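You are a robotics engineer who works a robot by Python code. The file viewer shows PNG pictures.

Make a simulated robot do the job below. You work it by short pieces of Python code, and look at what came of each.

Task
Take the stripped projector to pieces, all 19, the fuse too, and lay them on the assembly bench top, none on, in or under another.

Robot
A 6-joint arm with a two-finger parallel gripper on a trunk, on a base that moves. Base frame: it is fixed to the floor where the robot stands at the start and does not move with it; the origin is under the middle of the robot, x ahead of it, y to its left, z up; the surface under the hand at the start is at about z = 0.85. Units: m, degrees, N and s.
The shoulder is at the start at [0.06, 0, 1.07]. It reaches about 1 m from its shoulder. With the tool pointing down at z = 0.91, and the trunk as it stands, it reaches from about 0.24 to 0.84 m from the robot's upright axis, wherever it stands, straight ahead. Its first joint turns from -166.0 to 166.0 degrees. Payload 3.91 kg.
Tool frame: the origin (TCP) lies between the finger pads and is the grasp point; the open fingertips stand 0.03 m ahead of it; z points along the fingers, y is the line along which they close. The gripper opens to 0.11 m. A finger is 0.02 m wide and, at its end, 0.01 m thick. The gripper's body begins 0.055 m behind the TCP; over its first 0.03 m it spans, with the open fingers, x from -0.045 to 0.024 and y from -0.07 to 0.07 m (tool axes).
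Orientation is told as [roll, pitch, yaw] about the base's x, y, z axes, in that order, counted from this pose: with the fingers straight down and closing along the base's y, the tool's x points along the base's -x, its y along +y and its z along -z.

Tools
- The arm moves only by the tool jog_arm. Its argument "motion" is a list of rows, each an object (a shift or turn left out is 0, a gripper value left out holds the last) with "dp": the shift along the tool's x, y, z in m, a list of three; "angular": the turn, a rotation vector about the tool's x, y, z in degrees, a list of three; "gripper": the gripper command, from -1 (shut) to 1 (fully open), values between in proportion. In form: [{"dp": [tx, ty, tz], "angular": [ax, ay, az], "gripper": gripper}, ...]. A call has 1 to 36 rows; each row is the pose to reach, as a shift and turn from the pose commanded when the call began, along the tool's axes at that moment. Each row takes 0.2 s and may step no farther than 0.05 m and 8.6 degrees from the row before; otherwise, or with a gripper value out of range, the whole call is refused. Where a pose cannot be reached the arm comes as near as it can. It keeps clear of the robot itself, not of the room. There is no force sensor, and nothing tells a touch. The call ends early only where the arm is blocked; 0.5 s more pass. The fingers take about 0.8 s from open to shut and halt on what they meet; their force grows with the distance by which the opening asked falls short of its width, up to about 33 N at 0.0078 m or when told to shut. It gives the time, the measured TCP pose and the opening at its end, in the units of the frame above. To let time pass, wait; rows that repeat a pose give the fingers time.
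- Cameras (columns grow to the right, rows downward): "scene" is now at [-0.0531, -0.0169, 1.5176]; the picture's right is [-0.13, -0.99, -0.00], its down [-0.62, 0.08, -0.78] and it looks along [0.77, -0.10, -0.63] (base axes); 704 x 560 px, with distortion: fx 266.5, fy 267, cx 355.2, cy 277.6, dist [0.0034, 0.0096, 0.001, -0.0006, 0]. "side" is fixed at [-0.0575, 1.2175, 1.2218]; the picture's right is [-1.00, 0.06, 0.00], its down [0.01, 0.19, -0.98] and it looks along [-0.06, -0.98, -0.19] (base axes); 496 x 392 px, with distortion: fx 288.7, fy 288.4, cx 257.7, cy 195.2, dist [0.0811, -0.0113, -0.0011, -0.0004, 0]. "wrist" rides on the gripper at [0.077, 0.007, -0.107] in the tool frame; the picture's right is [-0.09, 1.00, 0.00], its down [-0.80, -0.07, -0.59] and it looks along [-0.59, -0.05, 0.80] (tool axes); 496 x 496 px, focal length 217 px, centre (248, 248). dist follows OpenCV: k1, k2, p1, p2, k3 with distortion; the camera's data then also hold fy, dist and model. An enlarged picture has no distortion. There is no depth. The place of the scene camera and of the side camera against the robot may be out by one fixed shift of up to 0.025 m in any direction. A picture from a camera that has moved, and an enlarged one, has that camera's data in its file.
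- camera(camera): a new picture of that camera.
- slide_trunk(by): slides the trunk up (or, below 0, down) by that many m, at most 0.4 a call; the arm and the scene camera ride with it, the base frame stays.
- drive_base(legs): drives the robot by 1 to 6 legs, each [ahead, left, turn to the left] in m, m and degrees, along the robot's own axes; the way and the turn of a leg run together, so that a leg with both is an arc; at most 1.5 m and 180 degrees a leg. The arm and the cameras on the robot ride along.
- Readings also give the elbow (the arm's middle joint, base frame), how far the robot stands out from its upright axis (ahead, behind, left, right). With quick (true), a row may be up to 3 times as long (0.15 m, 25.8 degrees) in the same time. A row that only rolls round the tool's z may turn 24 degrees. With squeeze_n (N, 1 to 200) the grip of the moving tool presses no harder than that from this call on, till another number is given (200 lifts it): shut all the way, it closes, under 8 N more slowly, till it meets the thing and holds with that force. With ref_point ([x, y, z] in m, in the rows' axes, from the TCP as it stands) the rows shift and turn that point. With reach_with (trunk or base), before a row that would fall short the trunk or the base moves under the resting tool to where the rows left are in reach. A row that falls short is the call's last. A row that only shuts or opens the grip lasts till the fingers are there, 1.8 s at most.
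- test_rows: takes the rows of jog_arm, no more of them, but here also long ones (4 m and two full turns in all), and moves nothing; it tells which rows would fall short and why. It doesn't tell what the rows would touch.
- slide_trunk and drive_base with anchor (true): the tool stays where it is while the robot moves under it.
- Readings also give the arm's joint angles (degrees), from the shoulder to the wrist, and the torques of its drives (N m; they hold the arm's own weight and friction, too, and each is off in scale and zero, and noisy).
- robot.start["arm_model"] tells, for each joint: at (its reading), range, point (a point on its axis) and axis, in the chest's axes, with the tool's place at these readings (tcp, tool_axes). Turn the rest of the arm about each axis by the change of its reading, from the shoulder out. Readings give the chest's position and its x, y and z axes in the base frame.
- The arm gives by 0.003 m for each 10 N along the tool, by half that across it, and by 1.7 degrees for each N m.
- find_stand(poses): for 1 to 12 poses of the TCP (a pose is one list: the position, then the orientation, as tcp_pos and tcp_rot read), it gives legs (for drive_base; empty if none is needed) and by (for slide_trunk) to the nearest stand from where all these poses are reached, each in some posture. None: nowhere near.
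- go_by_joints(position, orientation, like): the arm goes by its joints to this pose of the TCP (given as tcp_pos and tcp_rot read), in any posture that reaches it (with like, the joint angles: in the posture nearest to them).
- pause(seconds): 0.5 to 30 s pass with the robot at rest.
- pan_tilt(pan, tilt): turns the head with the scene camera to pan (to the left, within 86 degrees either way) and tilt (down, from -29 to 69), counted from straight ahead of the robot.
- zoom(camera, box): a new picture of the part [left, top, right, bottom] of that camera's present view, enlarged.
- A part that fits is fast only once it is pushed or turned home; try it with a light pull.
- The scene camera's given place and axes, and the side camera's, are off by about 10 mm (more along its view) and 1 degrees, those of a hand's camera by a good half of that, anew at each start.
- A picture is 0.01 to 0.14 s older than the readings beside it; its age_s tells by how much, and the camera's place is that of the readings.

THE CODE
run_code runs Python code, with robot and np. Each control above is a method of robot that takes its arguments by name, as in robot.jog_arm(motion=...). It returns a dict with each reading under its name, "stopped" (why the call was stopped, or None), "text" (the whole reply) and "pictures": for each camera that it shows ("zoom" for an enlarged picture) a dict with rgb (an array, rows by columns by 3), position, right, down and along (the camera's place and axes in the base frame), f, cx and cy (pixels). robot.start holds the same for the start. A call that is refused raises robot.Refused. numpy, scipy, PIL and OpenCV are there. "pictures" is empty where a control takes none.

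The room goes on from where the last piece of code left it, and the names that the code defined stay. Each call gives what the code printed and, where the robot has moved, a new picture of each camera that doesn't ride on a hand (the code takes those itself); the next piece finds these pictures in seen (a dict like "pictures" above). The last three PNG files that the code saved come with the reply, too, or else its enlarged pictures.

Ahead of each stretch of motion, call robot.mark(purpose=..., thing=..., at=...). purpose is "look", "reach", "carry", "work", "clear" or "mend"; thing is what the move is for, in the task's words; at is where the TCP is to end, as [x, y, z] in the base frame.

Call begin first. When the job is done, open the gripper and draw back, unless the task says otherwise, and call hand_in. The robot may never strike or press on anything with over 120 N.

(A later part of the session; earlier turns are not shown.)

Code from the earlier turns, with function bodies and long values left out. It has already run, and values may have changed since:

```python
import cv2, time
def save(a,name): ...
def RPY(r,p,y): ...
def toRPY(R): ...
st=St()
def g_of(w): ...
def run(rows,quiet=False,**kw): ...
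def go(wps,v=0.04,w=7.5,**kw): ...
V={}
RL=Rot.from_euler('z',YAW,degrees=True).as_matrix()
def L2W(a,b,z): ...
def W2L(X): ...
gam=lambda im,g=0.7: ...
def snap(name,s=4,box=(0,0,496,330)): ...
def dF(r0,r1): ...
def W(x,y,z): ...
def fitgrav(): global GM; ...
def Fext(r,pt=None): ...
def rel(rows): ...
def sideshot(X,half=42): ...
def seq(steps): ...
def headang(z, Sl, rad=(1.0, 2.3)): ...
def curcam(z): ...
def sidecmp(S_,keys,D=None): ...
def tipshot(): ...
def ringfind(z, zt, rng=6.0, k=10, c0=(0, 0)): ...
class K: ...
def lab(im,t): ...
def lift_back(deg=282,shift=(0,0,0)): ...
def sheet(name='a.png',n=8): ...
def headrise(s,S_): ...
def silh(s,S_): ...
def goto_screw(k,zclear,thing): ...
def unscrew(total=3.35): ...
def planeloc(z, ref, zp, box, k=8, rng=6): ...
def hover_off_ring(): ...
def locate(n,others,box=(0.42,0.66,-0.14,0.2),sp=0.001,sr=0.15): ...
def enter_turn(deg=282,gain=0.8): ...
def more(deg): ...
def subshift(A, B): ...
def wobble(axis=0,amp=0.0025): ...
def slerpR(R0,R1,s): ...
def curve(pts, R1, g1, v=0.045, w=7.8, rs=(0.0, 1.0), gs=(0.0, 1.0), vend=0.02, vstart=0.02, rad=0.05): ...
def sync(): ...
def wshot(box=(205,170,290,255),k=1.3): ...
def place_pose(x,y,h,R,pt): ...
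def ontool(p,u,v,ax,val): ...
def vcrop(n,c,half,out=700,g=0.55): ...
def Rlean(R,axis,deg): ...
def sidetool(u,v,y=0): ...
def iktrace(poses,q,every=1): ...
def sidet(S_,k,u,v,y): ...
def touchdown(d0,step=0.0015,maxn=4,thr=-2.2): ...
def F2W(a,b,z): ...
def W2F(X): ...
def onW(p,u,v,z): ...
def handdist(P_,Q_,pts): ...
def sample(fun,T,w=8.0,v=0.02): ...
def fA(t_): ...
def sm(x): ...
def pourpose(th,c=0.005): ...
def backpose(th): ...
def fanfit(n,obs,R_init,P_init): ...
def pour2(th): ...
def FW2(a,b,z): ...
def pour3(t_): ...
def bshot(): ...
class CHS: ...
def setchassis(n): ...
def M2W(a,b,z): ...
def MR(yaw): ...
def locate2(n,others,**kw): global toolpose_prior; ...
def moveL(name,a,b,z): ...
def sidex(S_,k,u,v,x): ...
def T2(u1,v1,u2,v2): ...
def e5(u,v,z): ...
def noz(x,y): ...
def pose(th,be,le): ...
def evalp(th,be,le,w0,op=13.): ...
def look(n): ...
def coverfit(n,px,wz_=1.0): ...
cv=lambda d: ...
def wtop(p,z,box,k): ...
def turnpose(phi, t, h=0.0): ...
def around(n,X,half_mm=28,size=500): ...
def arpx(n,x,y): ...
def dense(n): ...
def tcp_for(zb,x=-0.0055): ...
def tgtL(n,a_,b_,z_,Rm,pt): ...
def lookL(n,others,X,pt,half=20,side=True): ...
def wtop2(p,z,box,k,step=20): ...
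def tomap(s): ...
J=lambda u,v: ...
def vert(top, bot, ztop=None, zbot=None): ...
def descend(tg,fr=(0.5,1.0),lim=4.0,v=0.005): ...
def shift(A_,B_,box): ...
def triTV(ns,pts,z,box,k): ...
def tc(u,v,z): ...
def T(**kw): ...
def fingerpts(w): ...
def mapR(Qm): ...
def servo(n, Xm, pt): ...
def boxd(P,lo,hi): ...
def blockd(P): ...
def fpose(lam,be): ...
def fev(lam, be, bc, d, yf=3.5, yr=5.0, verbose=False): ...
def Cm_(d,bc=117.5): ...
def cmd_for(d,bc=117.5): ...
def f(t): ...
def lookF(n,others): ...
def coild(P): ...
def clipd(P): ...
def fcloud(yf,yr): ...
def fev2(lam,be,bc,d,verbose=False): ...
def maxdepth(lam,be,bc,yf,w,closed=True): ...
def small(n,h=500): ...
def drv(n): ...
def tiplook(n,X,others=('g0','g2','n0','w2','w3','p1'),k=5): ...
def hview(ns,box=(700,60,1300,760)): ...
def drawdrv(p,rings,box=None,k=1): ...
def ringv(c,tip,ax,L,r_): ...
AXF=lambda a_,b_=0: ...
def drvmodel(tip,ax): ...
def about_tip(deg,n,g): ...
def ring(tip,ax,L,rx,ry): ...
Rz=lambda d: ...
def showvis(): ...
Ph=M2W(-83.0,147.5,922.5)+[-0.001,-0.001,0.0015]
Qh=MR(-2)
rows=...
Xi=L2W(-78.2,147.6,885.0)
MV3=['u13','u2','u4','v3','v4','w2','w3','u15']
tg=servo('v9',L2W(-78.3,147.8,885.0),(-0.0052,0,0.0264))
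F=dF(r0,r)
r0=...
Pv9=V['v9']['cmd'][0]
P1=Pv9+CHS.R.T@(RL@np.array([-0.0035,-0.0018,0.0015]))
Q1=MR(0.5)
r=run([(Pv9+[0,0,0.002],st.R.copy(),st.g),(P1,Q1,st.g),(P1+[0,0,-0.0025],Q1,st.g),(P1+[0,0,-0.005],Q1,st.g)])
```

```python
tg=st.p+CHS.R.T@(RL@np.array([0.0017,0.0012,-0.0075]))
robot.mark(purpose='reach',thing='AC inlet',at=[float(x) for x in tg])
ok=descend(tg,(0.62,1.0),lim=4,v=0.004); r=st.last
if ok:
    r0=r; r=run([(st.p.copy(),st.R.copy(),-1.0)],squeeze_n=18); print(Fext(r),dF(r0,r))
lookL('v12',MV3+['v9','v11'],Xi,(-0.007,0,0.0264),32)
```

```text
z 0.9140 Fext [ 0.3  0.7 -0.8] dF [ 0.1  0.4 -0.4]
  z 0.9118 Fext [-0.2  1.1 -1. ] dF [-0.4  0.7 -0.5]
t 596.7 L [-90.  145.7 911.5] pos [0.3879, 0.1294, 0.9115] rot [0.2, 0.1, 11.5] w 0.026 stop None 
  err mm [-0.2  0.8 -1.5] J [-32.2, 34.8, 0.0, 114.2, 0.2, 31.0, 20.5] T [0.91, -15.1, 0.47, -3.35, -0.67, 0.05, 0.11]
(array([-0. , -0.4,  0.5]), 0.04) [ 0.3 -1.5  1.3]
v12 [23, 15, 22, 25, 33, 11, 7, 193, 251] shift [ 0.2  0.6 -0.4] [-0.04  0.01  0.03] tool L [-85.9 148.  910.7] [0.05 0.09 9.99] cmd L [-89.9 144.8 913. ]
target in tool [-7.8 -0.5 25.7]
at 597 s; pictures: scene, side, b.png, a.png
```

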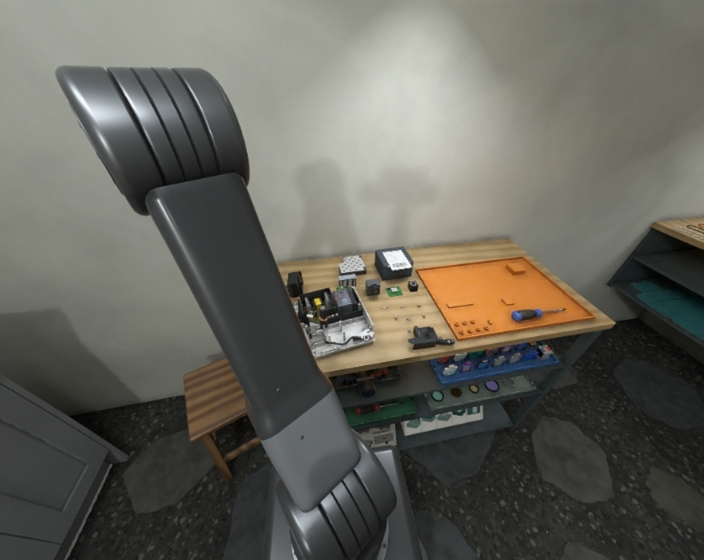

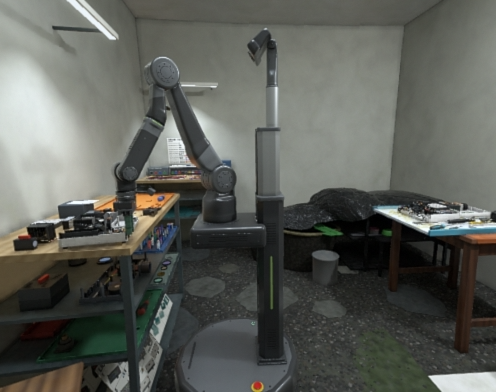

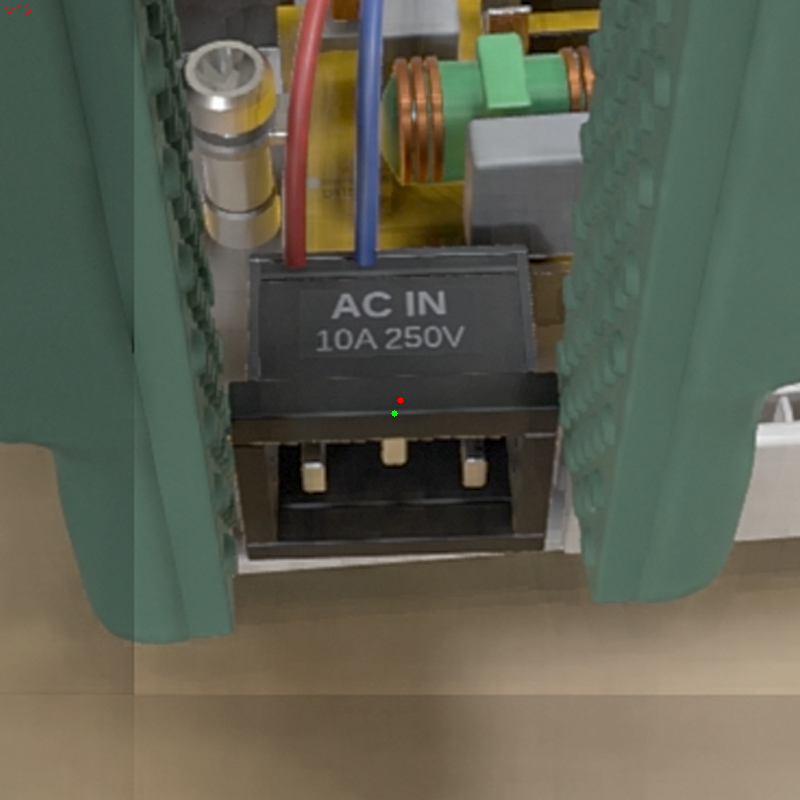

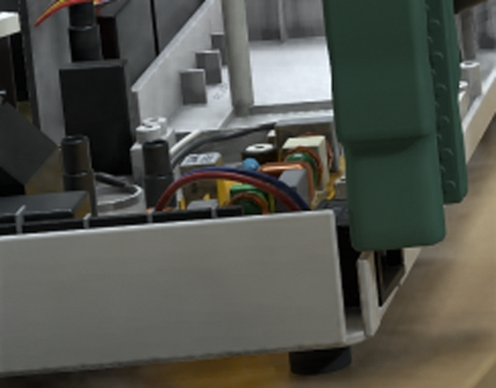

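```python
robot.mark(purpose='carry',thing='AC inlet',at=[0.45,-0.19,0.898])
a_=wshot((165,150,330,315),1.5)
r0=st.last; r=go([(st.p+[0,0,0.003],None,None),(st.p+[0,0,0.011],None,None)],v=0.004); print(Fext(r),dF(r0,r))
save(np.hstack([a_,wshot((165,150,330,315),1.5)]),'a.png'); save(cv2.resize(sideshot(M2W(-60,150,885),14)['rgb'],None,fx=2,fy=2),'b.png')
```

```text
t 597.6 L [-89.5 145.5 922.8] pos [0.3884, 0.1293, 0.9228] rot [0.2, 0.1, 11.5] w 0.026 stop None 
  err mm [ 0.3  0.7 -1.2] J [-32.1, 33.1, 0.0, 113.8, 0.2, 33.2, 20.5] T [-0.01, -13.99, 0.42, -3.98, -0.67, 0.06, 0.15]
(array([-0.4,  0.6,  0.2]), 0.08) [ 0.2  0.8 -1.3]
at 598 s; pictures: scene, side, a.png, b.png
```

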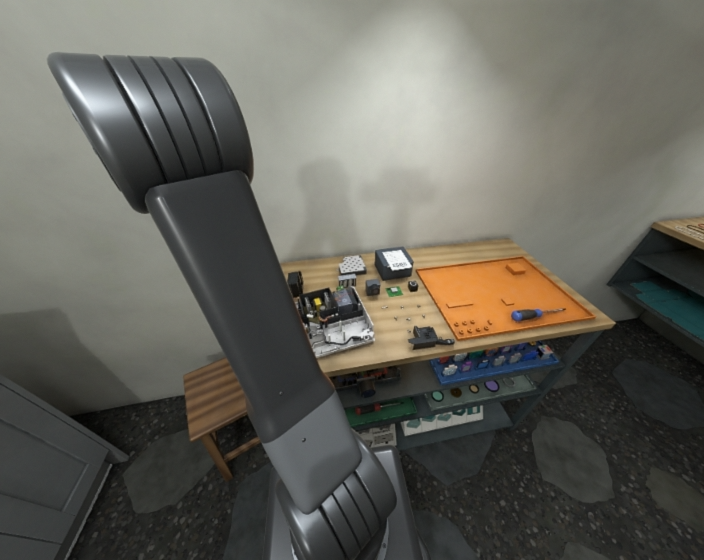

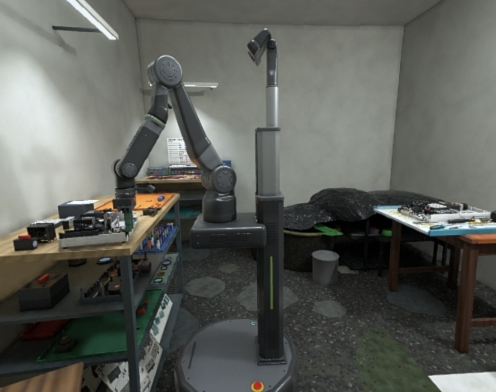

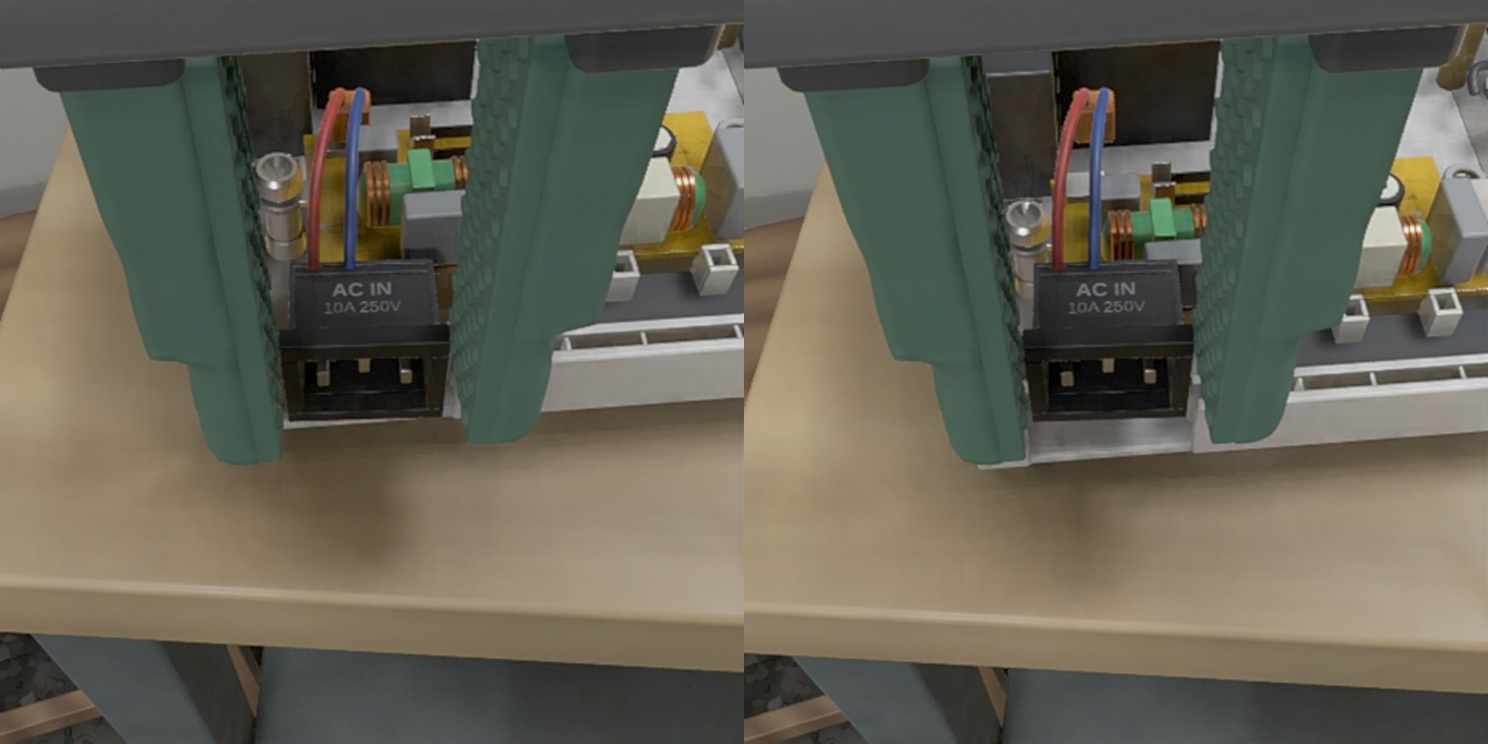

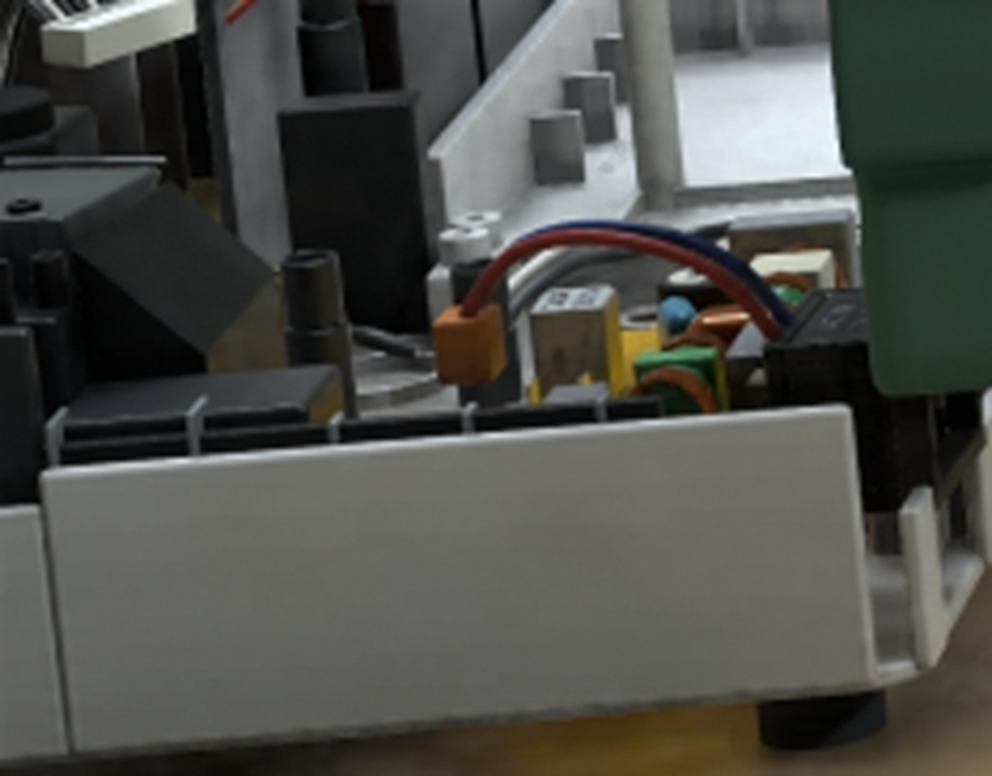

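```python
Pl=W(0.450,-0.193,0.9015); Ql=RPY(0,0,5)
rows=curve([st.p+[0,0,0.06],W(0.445,-0.12,0.985),Pl+[0,0,0.075],Pl],Ql,-1,v=0.042,w=6,rs=(0.2,0.8),vend=0.005,vstart=0.012,rad=0.035)
print(min(P_[2]-0.049 for P_,Q_,_ in rows if -0.175<P_[1]<0.1))
r=run(rows); print(Fext(r))
p=snap('v13'); save(gam(p['rgb'][:,300:1700]),'a.png')
```

```text
0.9316516994870783
t 601.2 L [ -78.1 -179.3  898.4] pos [0.4516, -0.1895, 0.8984] rot [0.3, 0.1, 5.3] w 0.026 stop None 
  err mm [ 1.6  3.5 -3.1] J [17.3, 42.3, 0.0, 100.5, 0.2, 37.2, -22.7] T [0.25, -19.1, 0.49, -3.85, -0.65, 0.06, 0.14]
(array([-0.3,  0.7,  0.8]), 0.07)
at 601 s; pictures: scene, side, a.png
```

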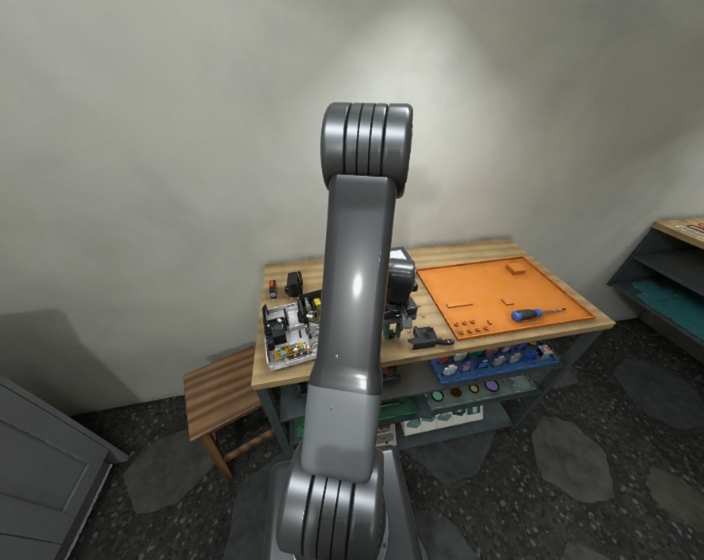

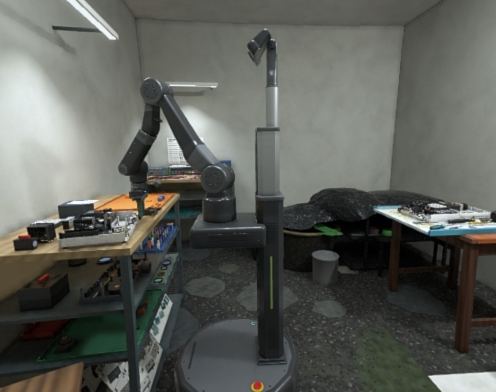

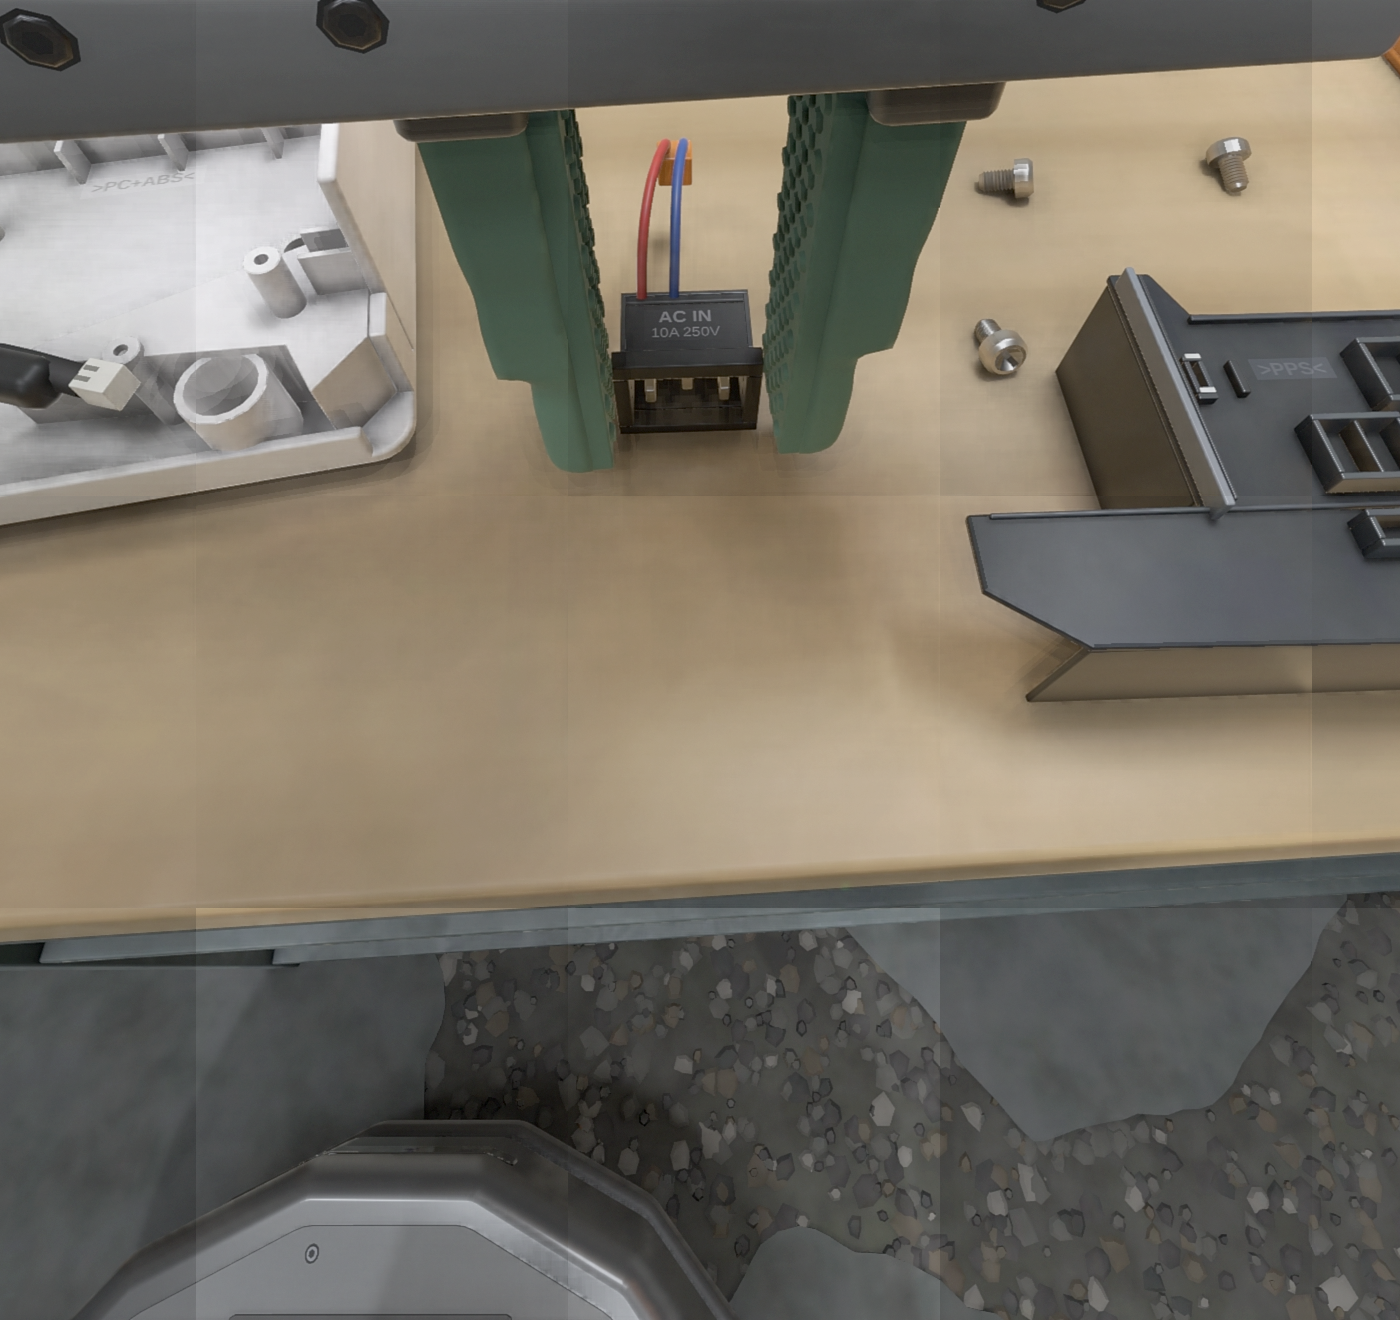

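```python
ok=touchdown(0.002,0.0012,2,-1.5)
robot.mark(purpose='clear',thing='AC inlet',at=[float(x) for x in st.p+[0,0,0.06]])
r=run([(st.p.copy(),st.R.copy(),g_of(0.034))]); save(wshot((165,150,330,315),1.5),'c.png')
Ph=M2W(-50.4,126.0,931.0)+[-0.0005,-0.0005,0.0015]; Qh=MR(-90)
rows=curve([st.p+[0,0,0.08],W(0.44,0.03,0.985),Ph+[0,0,0.04],Ph],Qh,g_of(0.024),v=0.045,w=7.8,rs=(0.14,0.85),gs=(0.3,0.6),vend=0.008,vstart=0.012,rad=0.05)
robot.mark(purpose='reach',thing='mains board',at=[float(x) for x in M2W(-50.4,126.0,916.0)])
r=run(rows,squeeze_n=200)
Xg=L2W(-50.4,126.0,884.6); lookL('v14',['u6','u12','u14','u8','v5','v6','v8'],Xg,(0,0,0.0312),36)
```

```text
read z 0.8967 F [ 0.7  0.1 -0.5] [0.3, 0.1, 5.3] 0.026
  read z 0.8967 F [ 1.   0.6 -7.1] [0.1, -0.1, 5.2] 0.026
t 602.9 L [ -77.3 -179.7  894.7] pos [0.4524, -0.1898, 0.8947] rot [0.1, 0.0, 5.2] w 0.034 stop None 
  err mm [ 2.4  3.2 -3.6] J [17.3, 42.8, 0.0, 100.5, 0.1, 36.7, -22.6] T [0.59, -18.89, 0.11, -4.15, -0.58, 0.03, 0.12]
t 607.3 L [-51.4 127.3 933.1] pos [0.4289, 0.1174, 0.9331] rot [-0.1, 0.3, -79.0] w 0.0241 stop None 
  err mm [2.7 2.5 0.6] J [-27.1, 34.0, 0.0, 108.2, 0.3, 37.8, 105.8] T [0.89, -15.77, -0.27, -4.01, -0.67, -0.05, 0.05]
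v14 [48, 39, 38, 28, 489, 277, 221] shift [-0.5 -0.2  0.2] [-0.11 -0.04  0.07] tool L [-49.2 127.5 933.2] [ -0.11   0.06 -80.35] cmd L [-54.4 125.2 932.5]
target in tool [-1.5 -1.1 48.6]
at 607 s; pictures: scene, side, c.png, b.png, a.png
```

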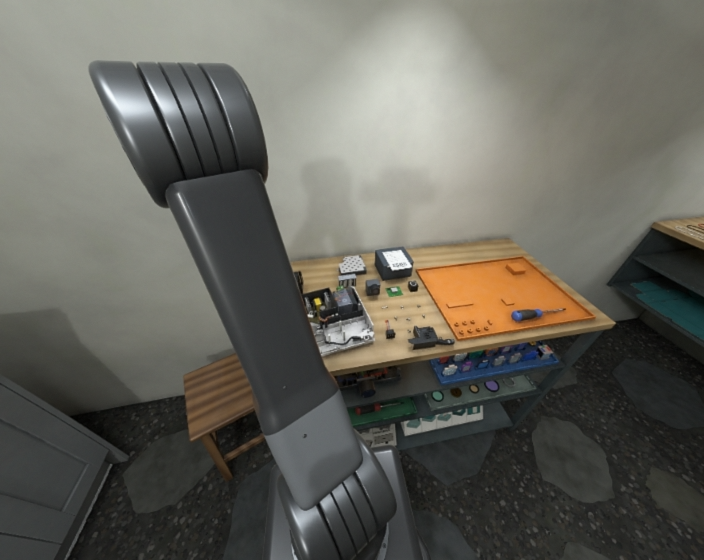

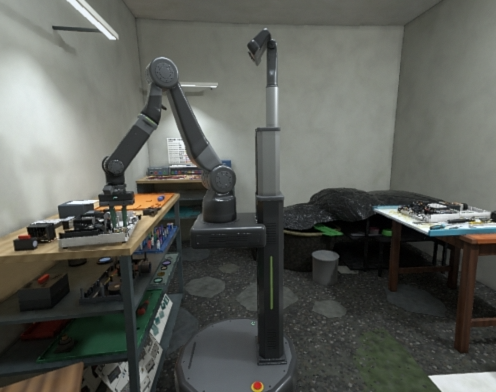

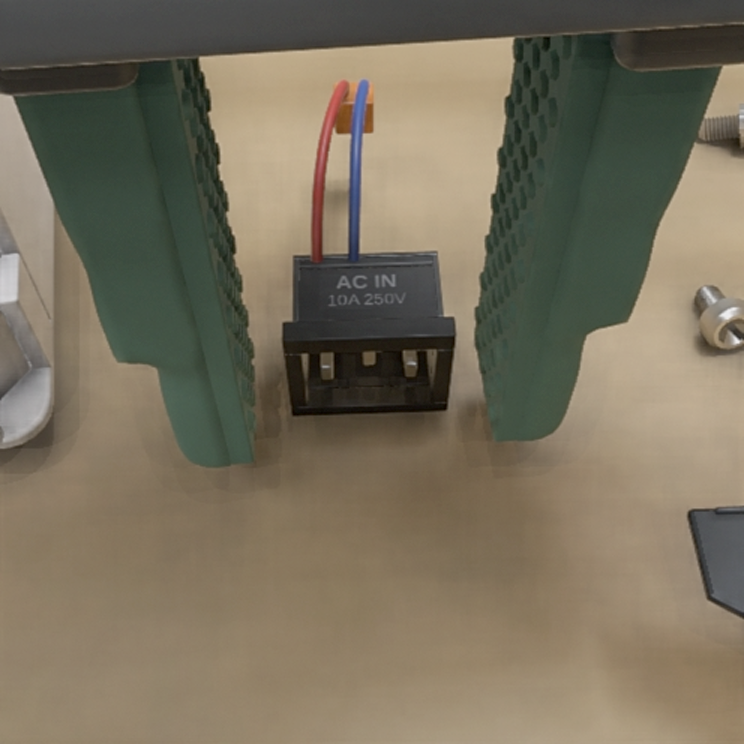

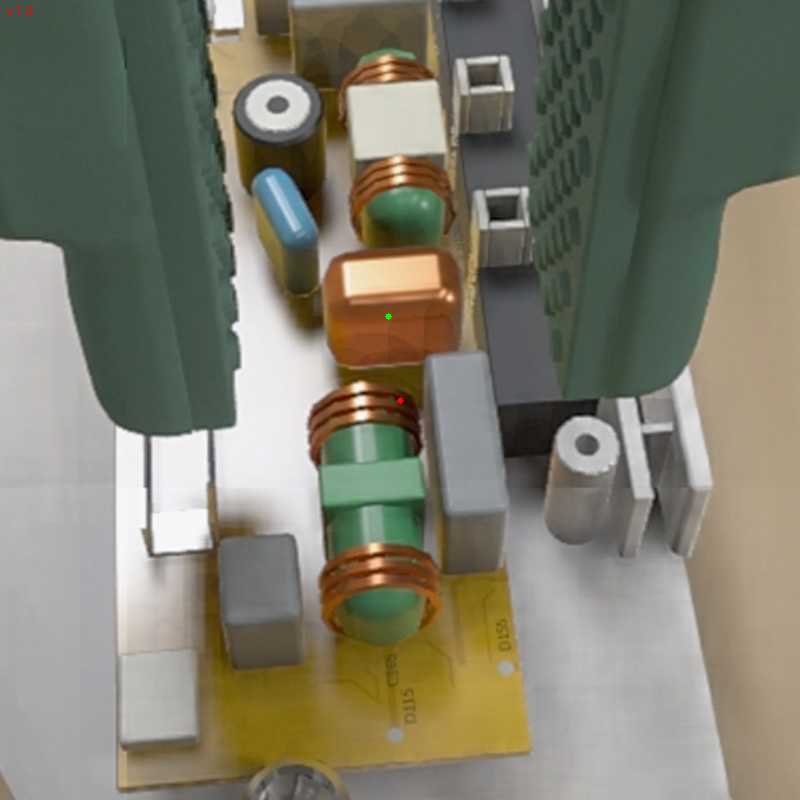

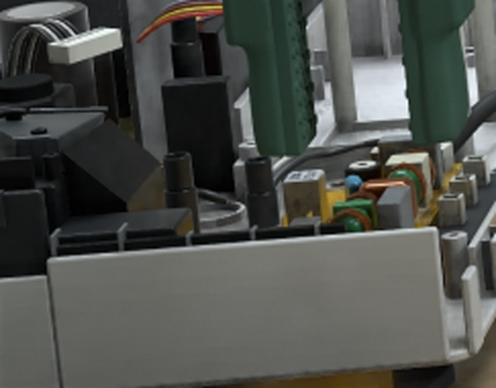

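```python
tg=servo('v14',L2W(-51.3,125.3,884.9),(0,0,0.0312)); print((tg-st.p)*1000)
r0=st.last
r=go([(W(tg[0],tg[1],st.p[2]-0.008),None,None),(tg+[0,0,0.003],None,None),(tg,None,None)],v=0.008); F=dF(r0,r); print(Fext(r),F)
if np.linalg.norm(F)<3:
    r0=r; r=run([(st.p.copy(),st.R.copy(),-1.0)],squeeze_n=20); print(Fext(r),dF(r0,r))
    p=snap('v15'); locate2('v15',['u6','u12','u14','v5','v6','v8','v14']); a_=wshot((165,120,330,285),1.5)
    if 0.013<r['grip_width']<0.018:
        robot.mark(purpose='carry',thing='mains board',at=[0.735,-0.003,0.89])
        r0=r; r=go([(st.p+[0,0,0.004],None,None),(st.p+[0,0,0.012],None,None)],v=0.004); print(Fext(r),dF(r0,r))
    save(np.hstack([a_,wshot((165,120,330,285),1.5)]),'a.png'); save(cv2.resize(sideshot(M2W(-50,150,885),14)['rgb'],None,fx=2,fy=2),'b.png')
```

```text
[ -1.6032  -2.5299 -17.1052]
t 608.4 L [-55.  123.9 914.6] pos [0.4259, 0.1135, 0.9146] rot [-0.2, 0.2, -79.0] w 0.0241 stop None 
  err mm [ 1.3  1.1 -0.8] J [-27.0, 36.3, 0.0, 109.3, 0.3, 34.4, 105.6] T [0.65, -16.9, 0.26, -4.0, -0.66, 0.02, 0.06]
(array([-0.9,  0.1,  2.7]), -0.01) [-0.8  0.4  2.8]
t 609.6 L [-55.  124.2 913.7] pos [0.4259, 0.1138, 0.9137] rot [0.1, 0.1, -79.0] w 0.0147 stop None 
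  err mm [ 1.3  1.4 -1.7] J [-27.0, 36.2, 0.0, 109.4, 0.1, 34.1, 105.9] T [0.24, -15.41, 0.19, -2.43, -0.28, 0.62, 0.1]
(array([-4.1,  0.1,  0.7]), 0.02) [-3.   0.  -2.3]
v15 [33, 35, 22, 246, 221, 56, 231] shift [0.9 0.3 1.1] [ 0.01 -0.06 -0.02] tool L [-50.9 125.5 915.1] [  0.27   0.03 -80.48] cmd L [-56.4 123.  915.4]
t 610.6 L [-56.1 124.4 925.7] pos [0.4247, 0.1138, 0.9257] rot [0.1, 0.1, -79.0] w 0.0147 stop None 
  err mm [ 0.1  1.4 -1.7] J [-27.1, 34.6, 0.0, 109.2, 0.1, 36.0, 105.9] T [0.96, -16.12, 0.19, -3.59, -0.62, -0.01, 0.1]
(array([-0.8, -0.3,  0.5]), 0.03) [ 3.3 -0.4 -0.1]
at 611 s; pictures: scene, side, a.png, b.png
```

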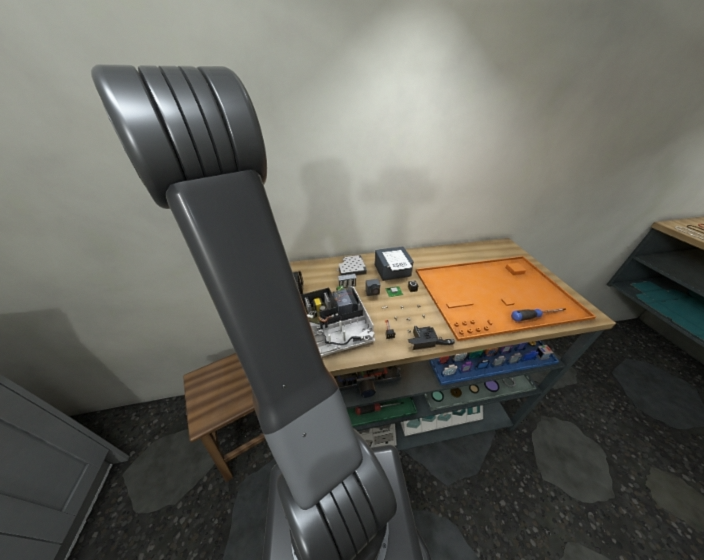

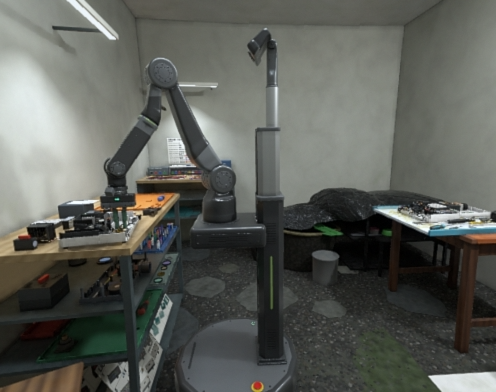

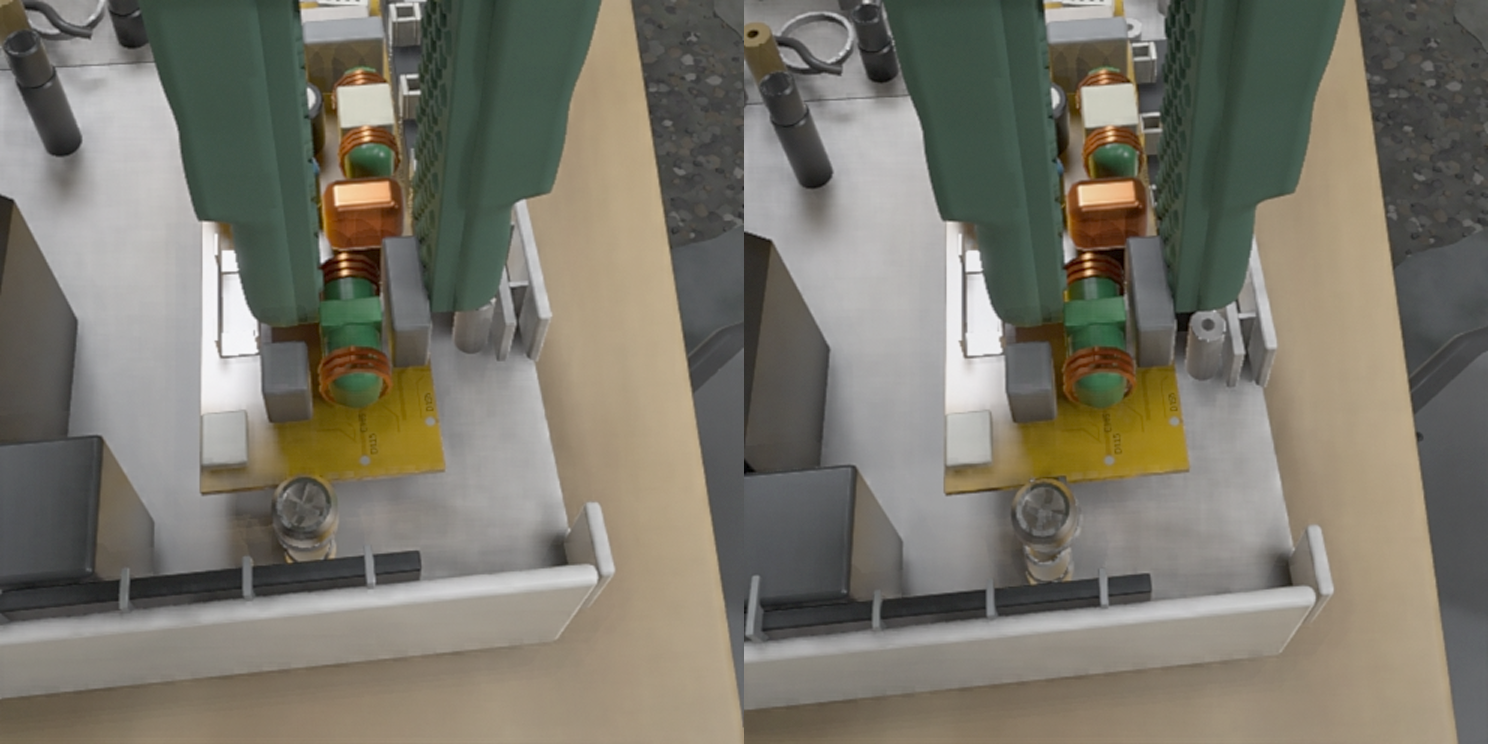

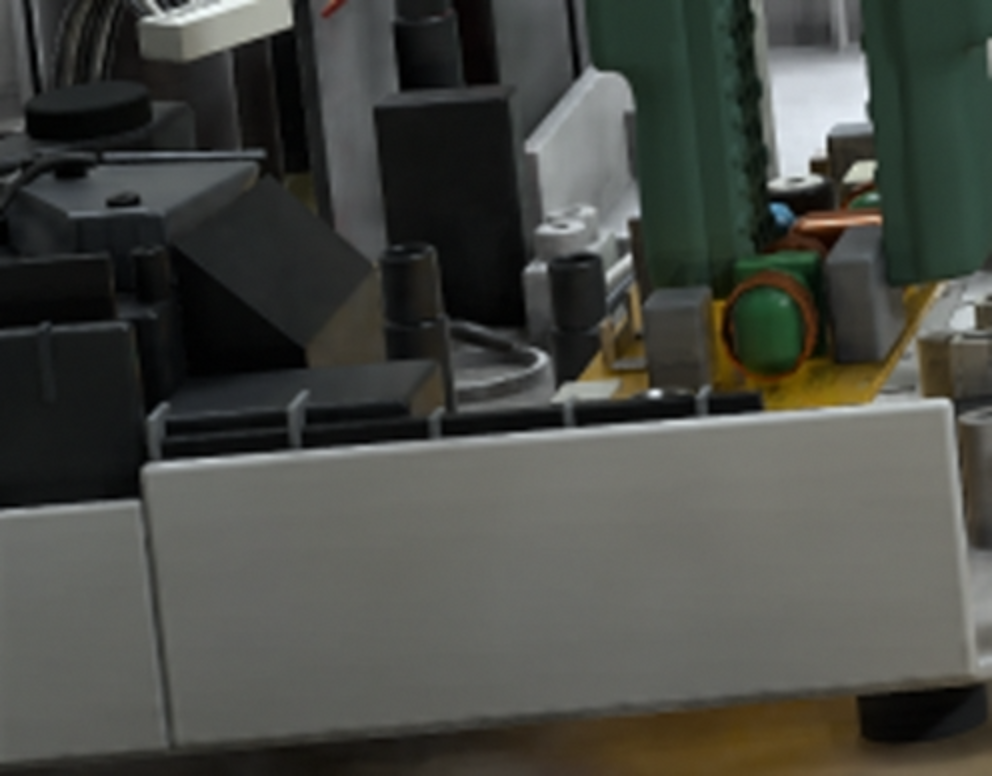

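```python
Pl=W(0.735,-0.006,0.899); Ql=RPY(0,0,0)
rows=curve([st.p+[0,0,0.068],W(0.70,0.005,0.995),Pl+[0,0,0.07],Pl],Ql,-1,v=0.04,w=7,rs=(0.15,0.75),vend=0.005,vstart=0.01,rad=0.035)
print([(P_.round(3)) for P_,Q_,_ in rows[-7:]])
r=run(rows); print(Fext(r))
p=snap('v16'); save(gam(p['rgb']),'a.png'); save(cv2.resize(sideshot(W(0.735,0,0.87),16)['rgb'],None,fx=2,fy=2),'b.png')
```

```text
[array([0.664, 0.019, 0.995]), array([0.685, 0.011, 0.995]), array([0.713, 0.001, 0.985]), array([ 0.734, -0.006,  0.956]), array([ 0.735, -0.006,  0.927]), array([ 0.735, -0.006,  0.908]), array([ 0.735, -0.006,  0.899])]
t 614.9 L [234.2 -40.8 899.1] pos [0.7377, -0.0028, 0.8991] rot [0.0, -0.1, 0.2] w 0.0147 stop None 
  err mm [2.7 3.2 0.1] J [-5.3, 64.3, 0.0, 50.3, 0.0, 65.3, 5.1] T [0.97, -28.6, 0.71, -7.71, -1.0, -0.05, 0.04]
(array([ 0.2, -0.6,  0.1]), -0.03)
at 615 s; pictures: scene, side, a.png, b.png
```

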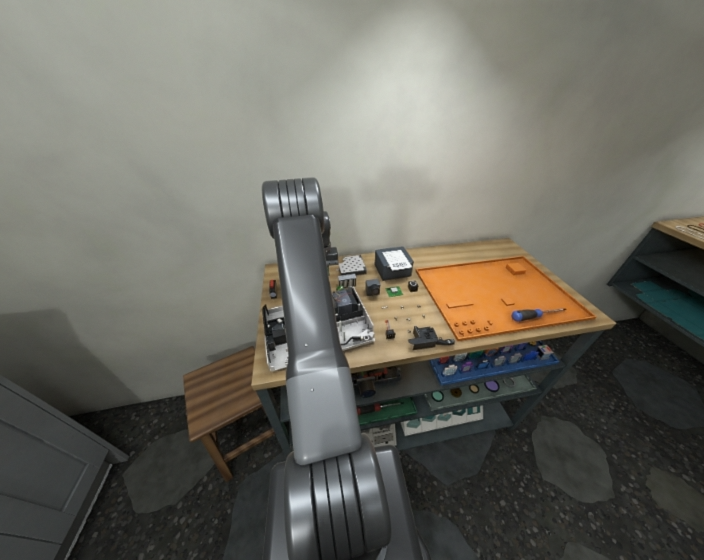

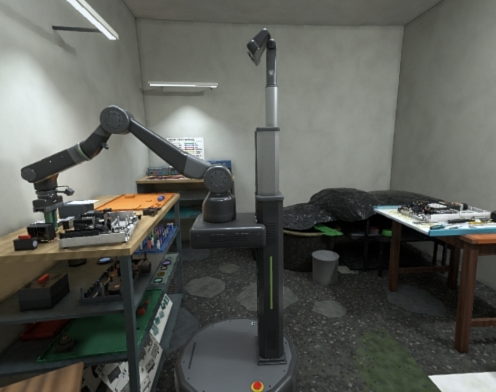

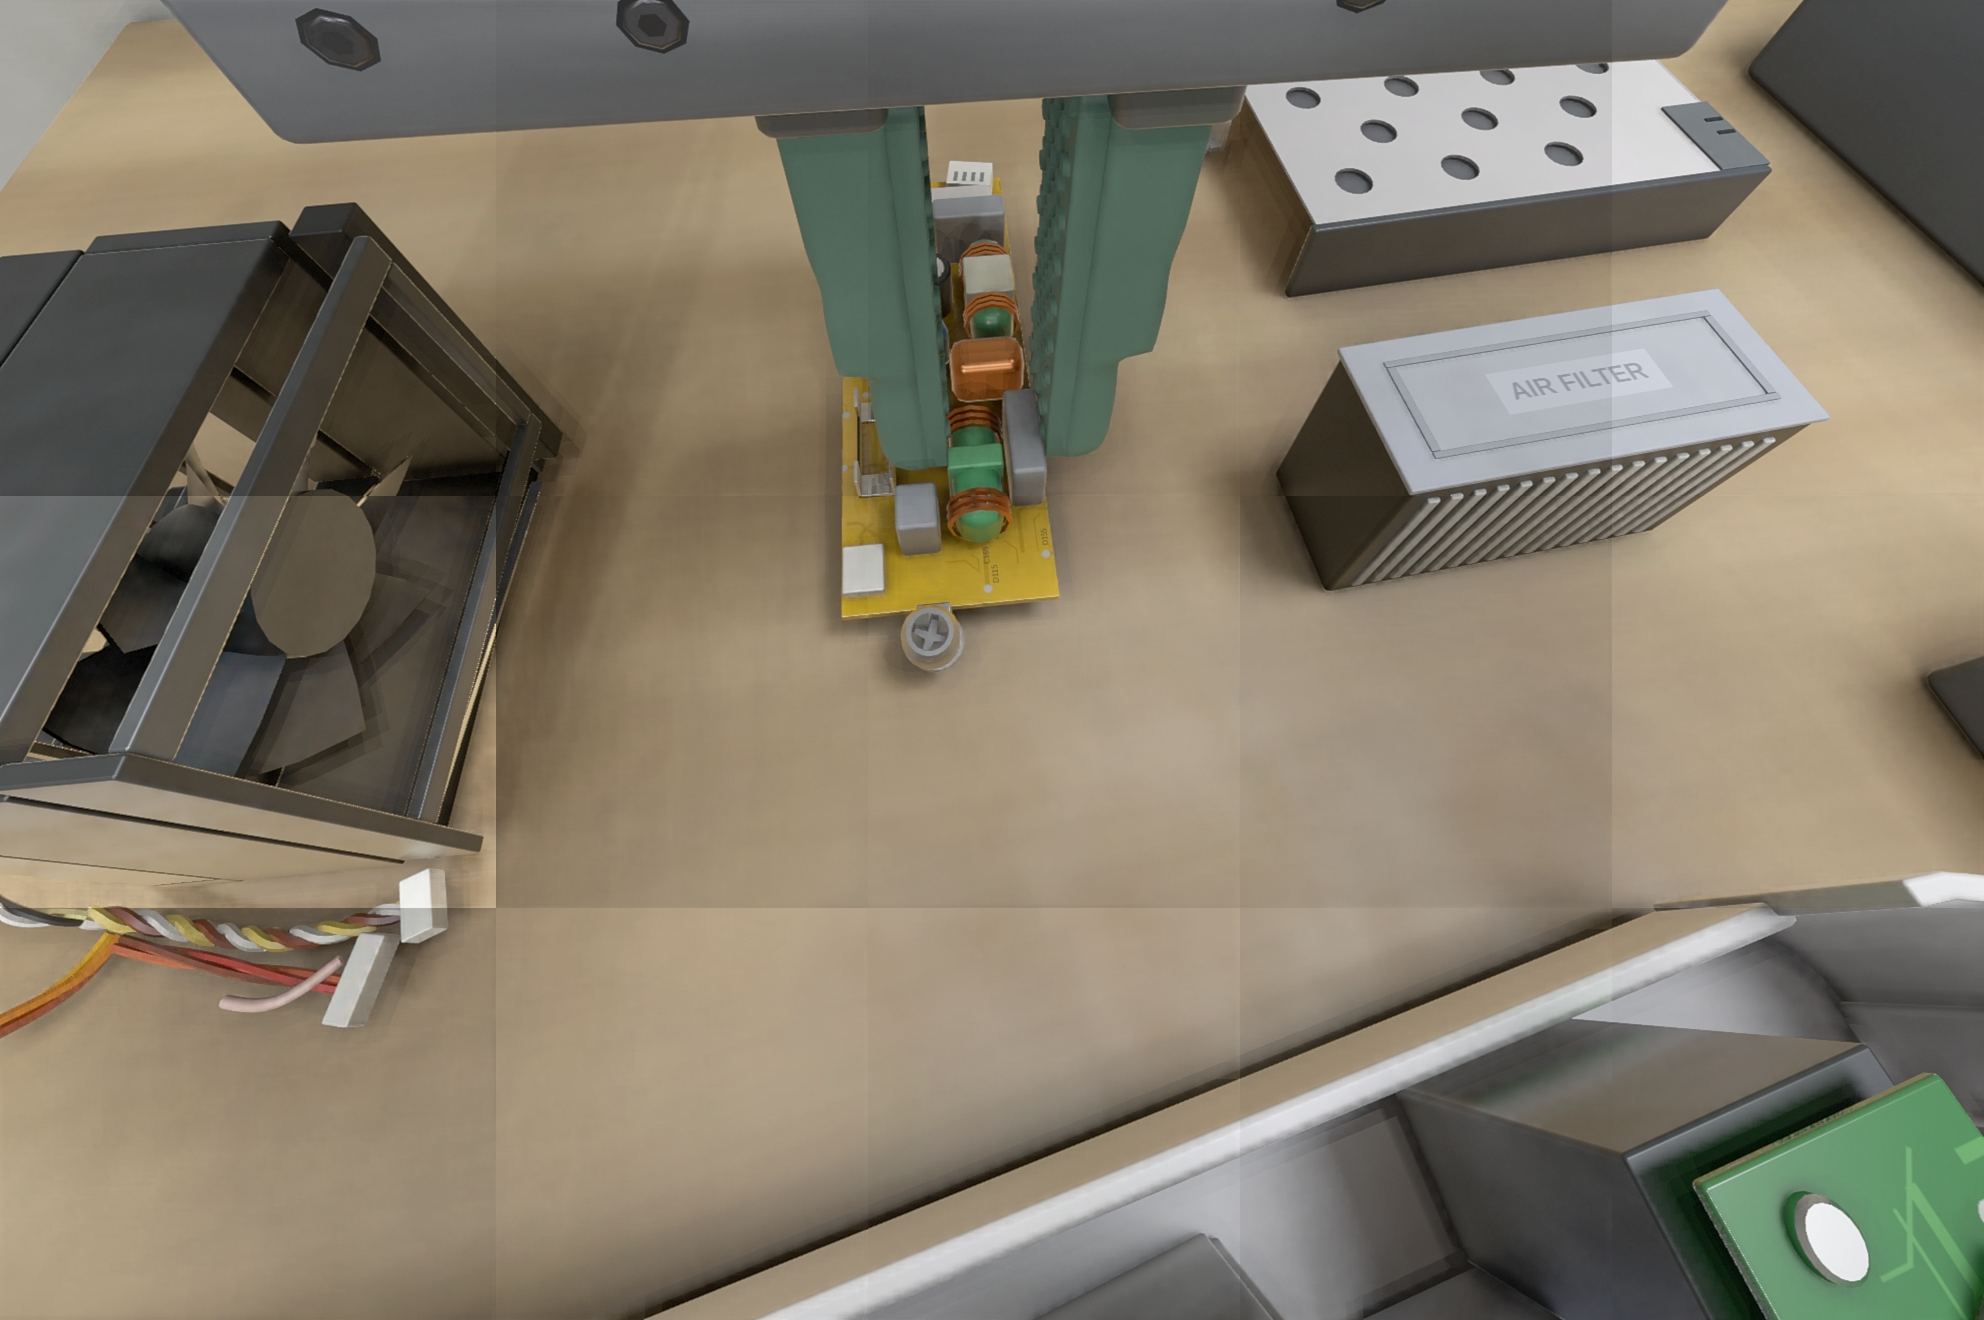

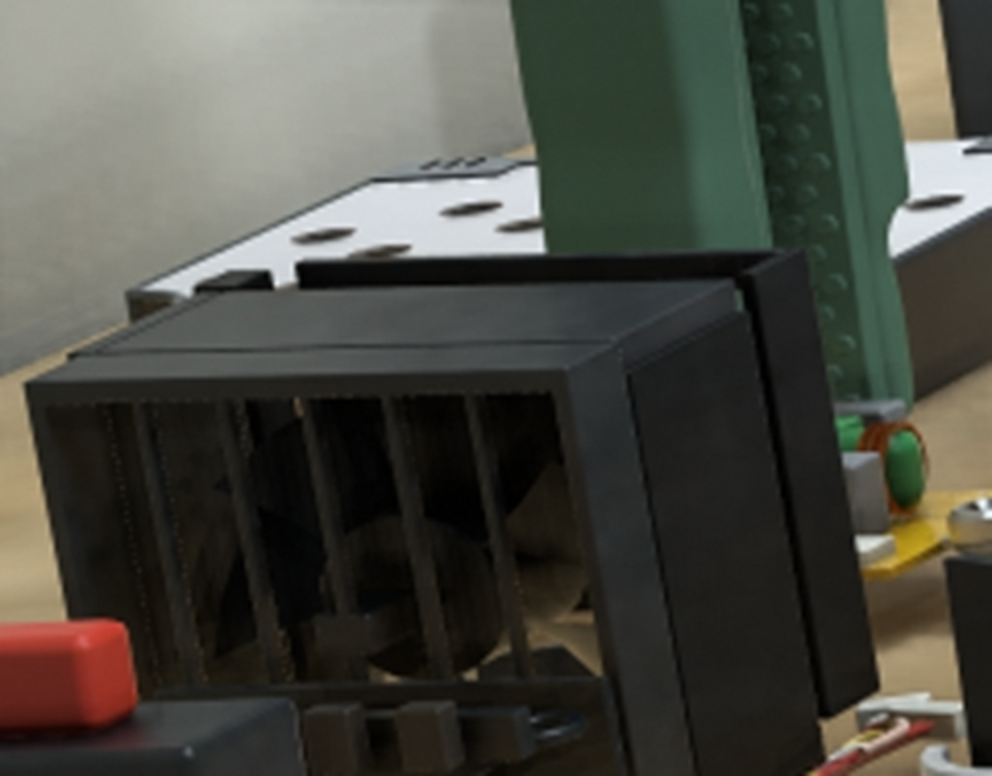

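```python
a_=wshot((205,130,290,215),1.3)
ok=touchdown(0.009,0.0013,4,-1.8); print(Fext(st.last))
save(np.hstack([a_,wshot((205,130,290,215),1.3)]),'a.png'); save(cv2.resize(sideshot(W(0.70,0,0.86),9)['rgb'],None,fx=2,fy=2),'b.png')
```

```text
read z 0.8906 F [-0.5  0.6 -2.2] [0.0, -0.2, 0.1] 0.0147
(array([-0.2,  0.2, -2. ]), 0.02)
at 616 s; pictures: scene, side, a.png, b.png
```

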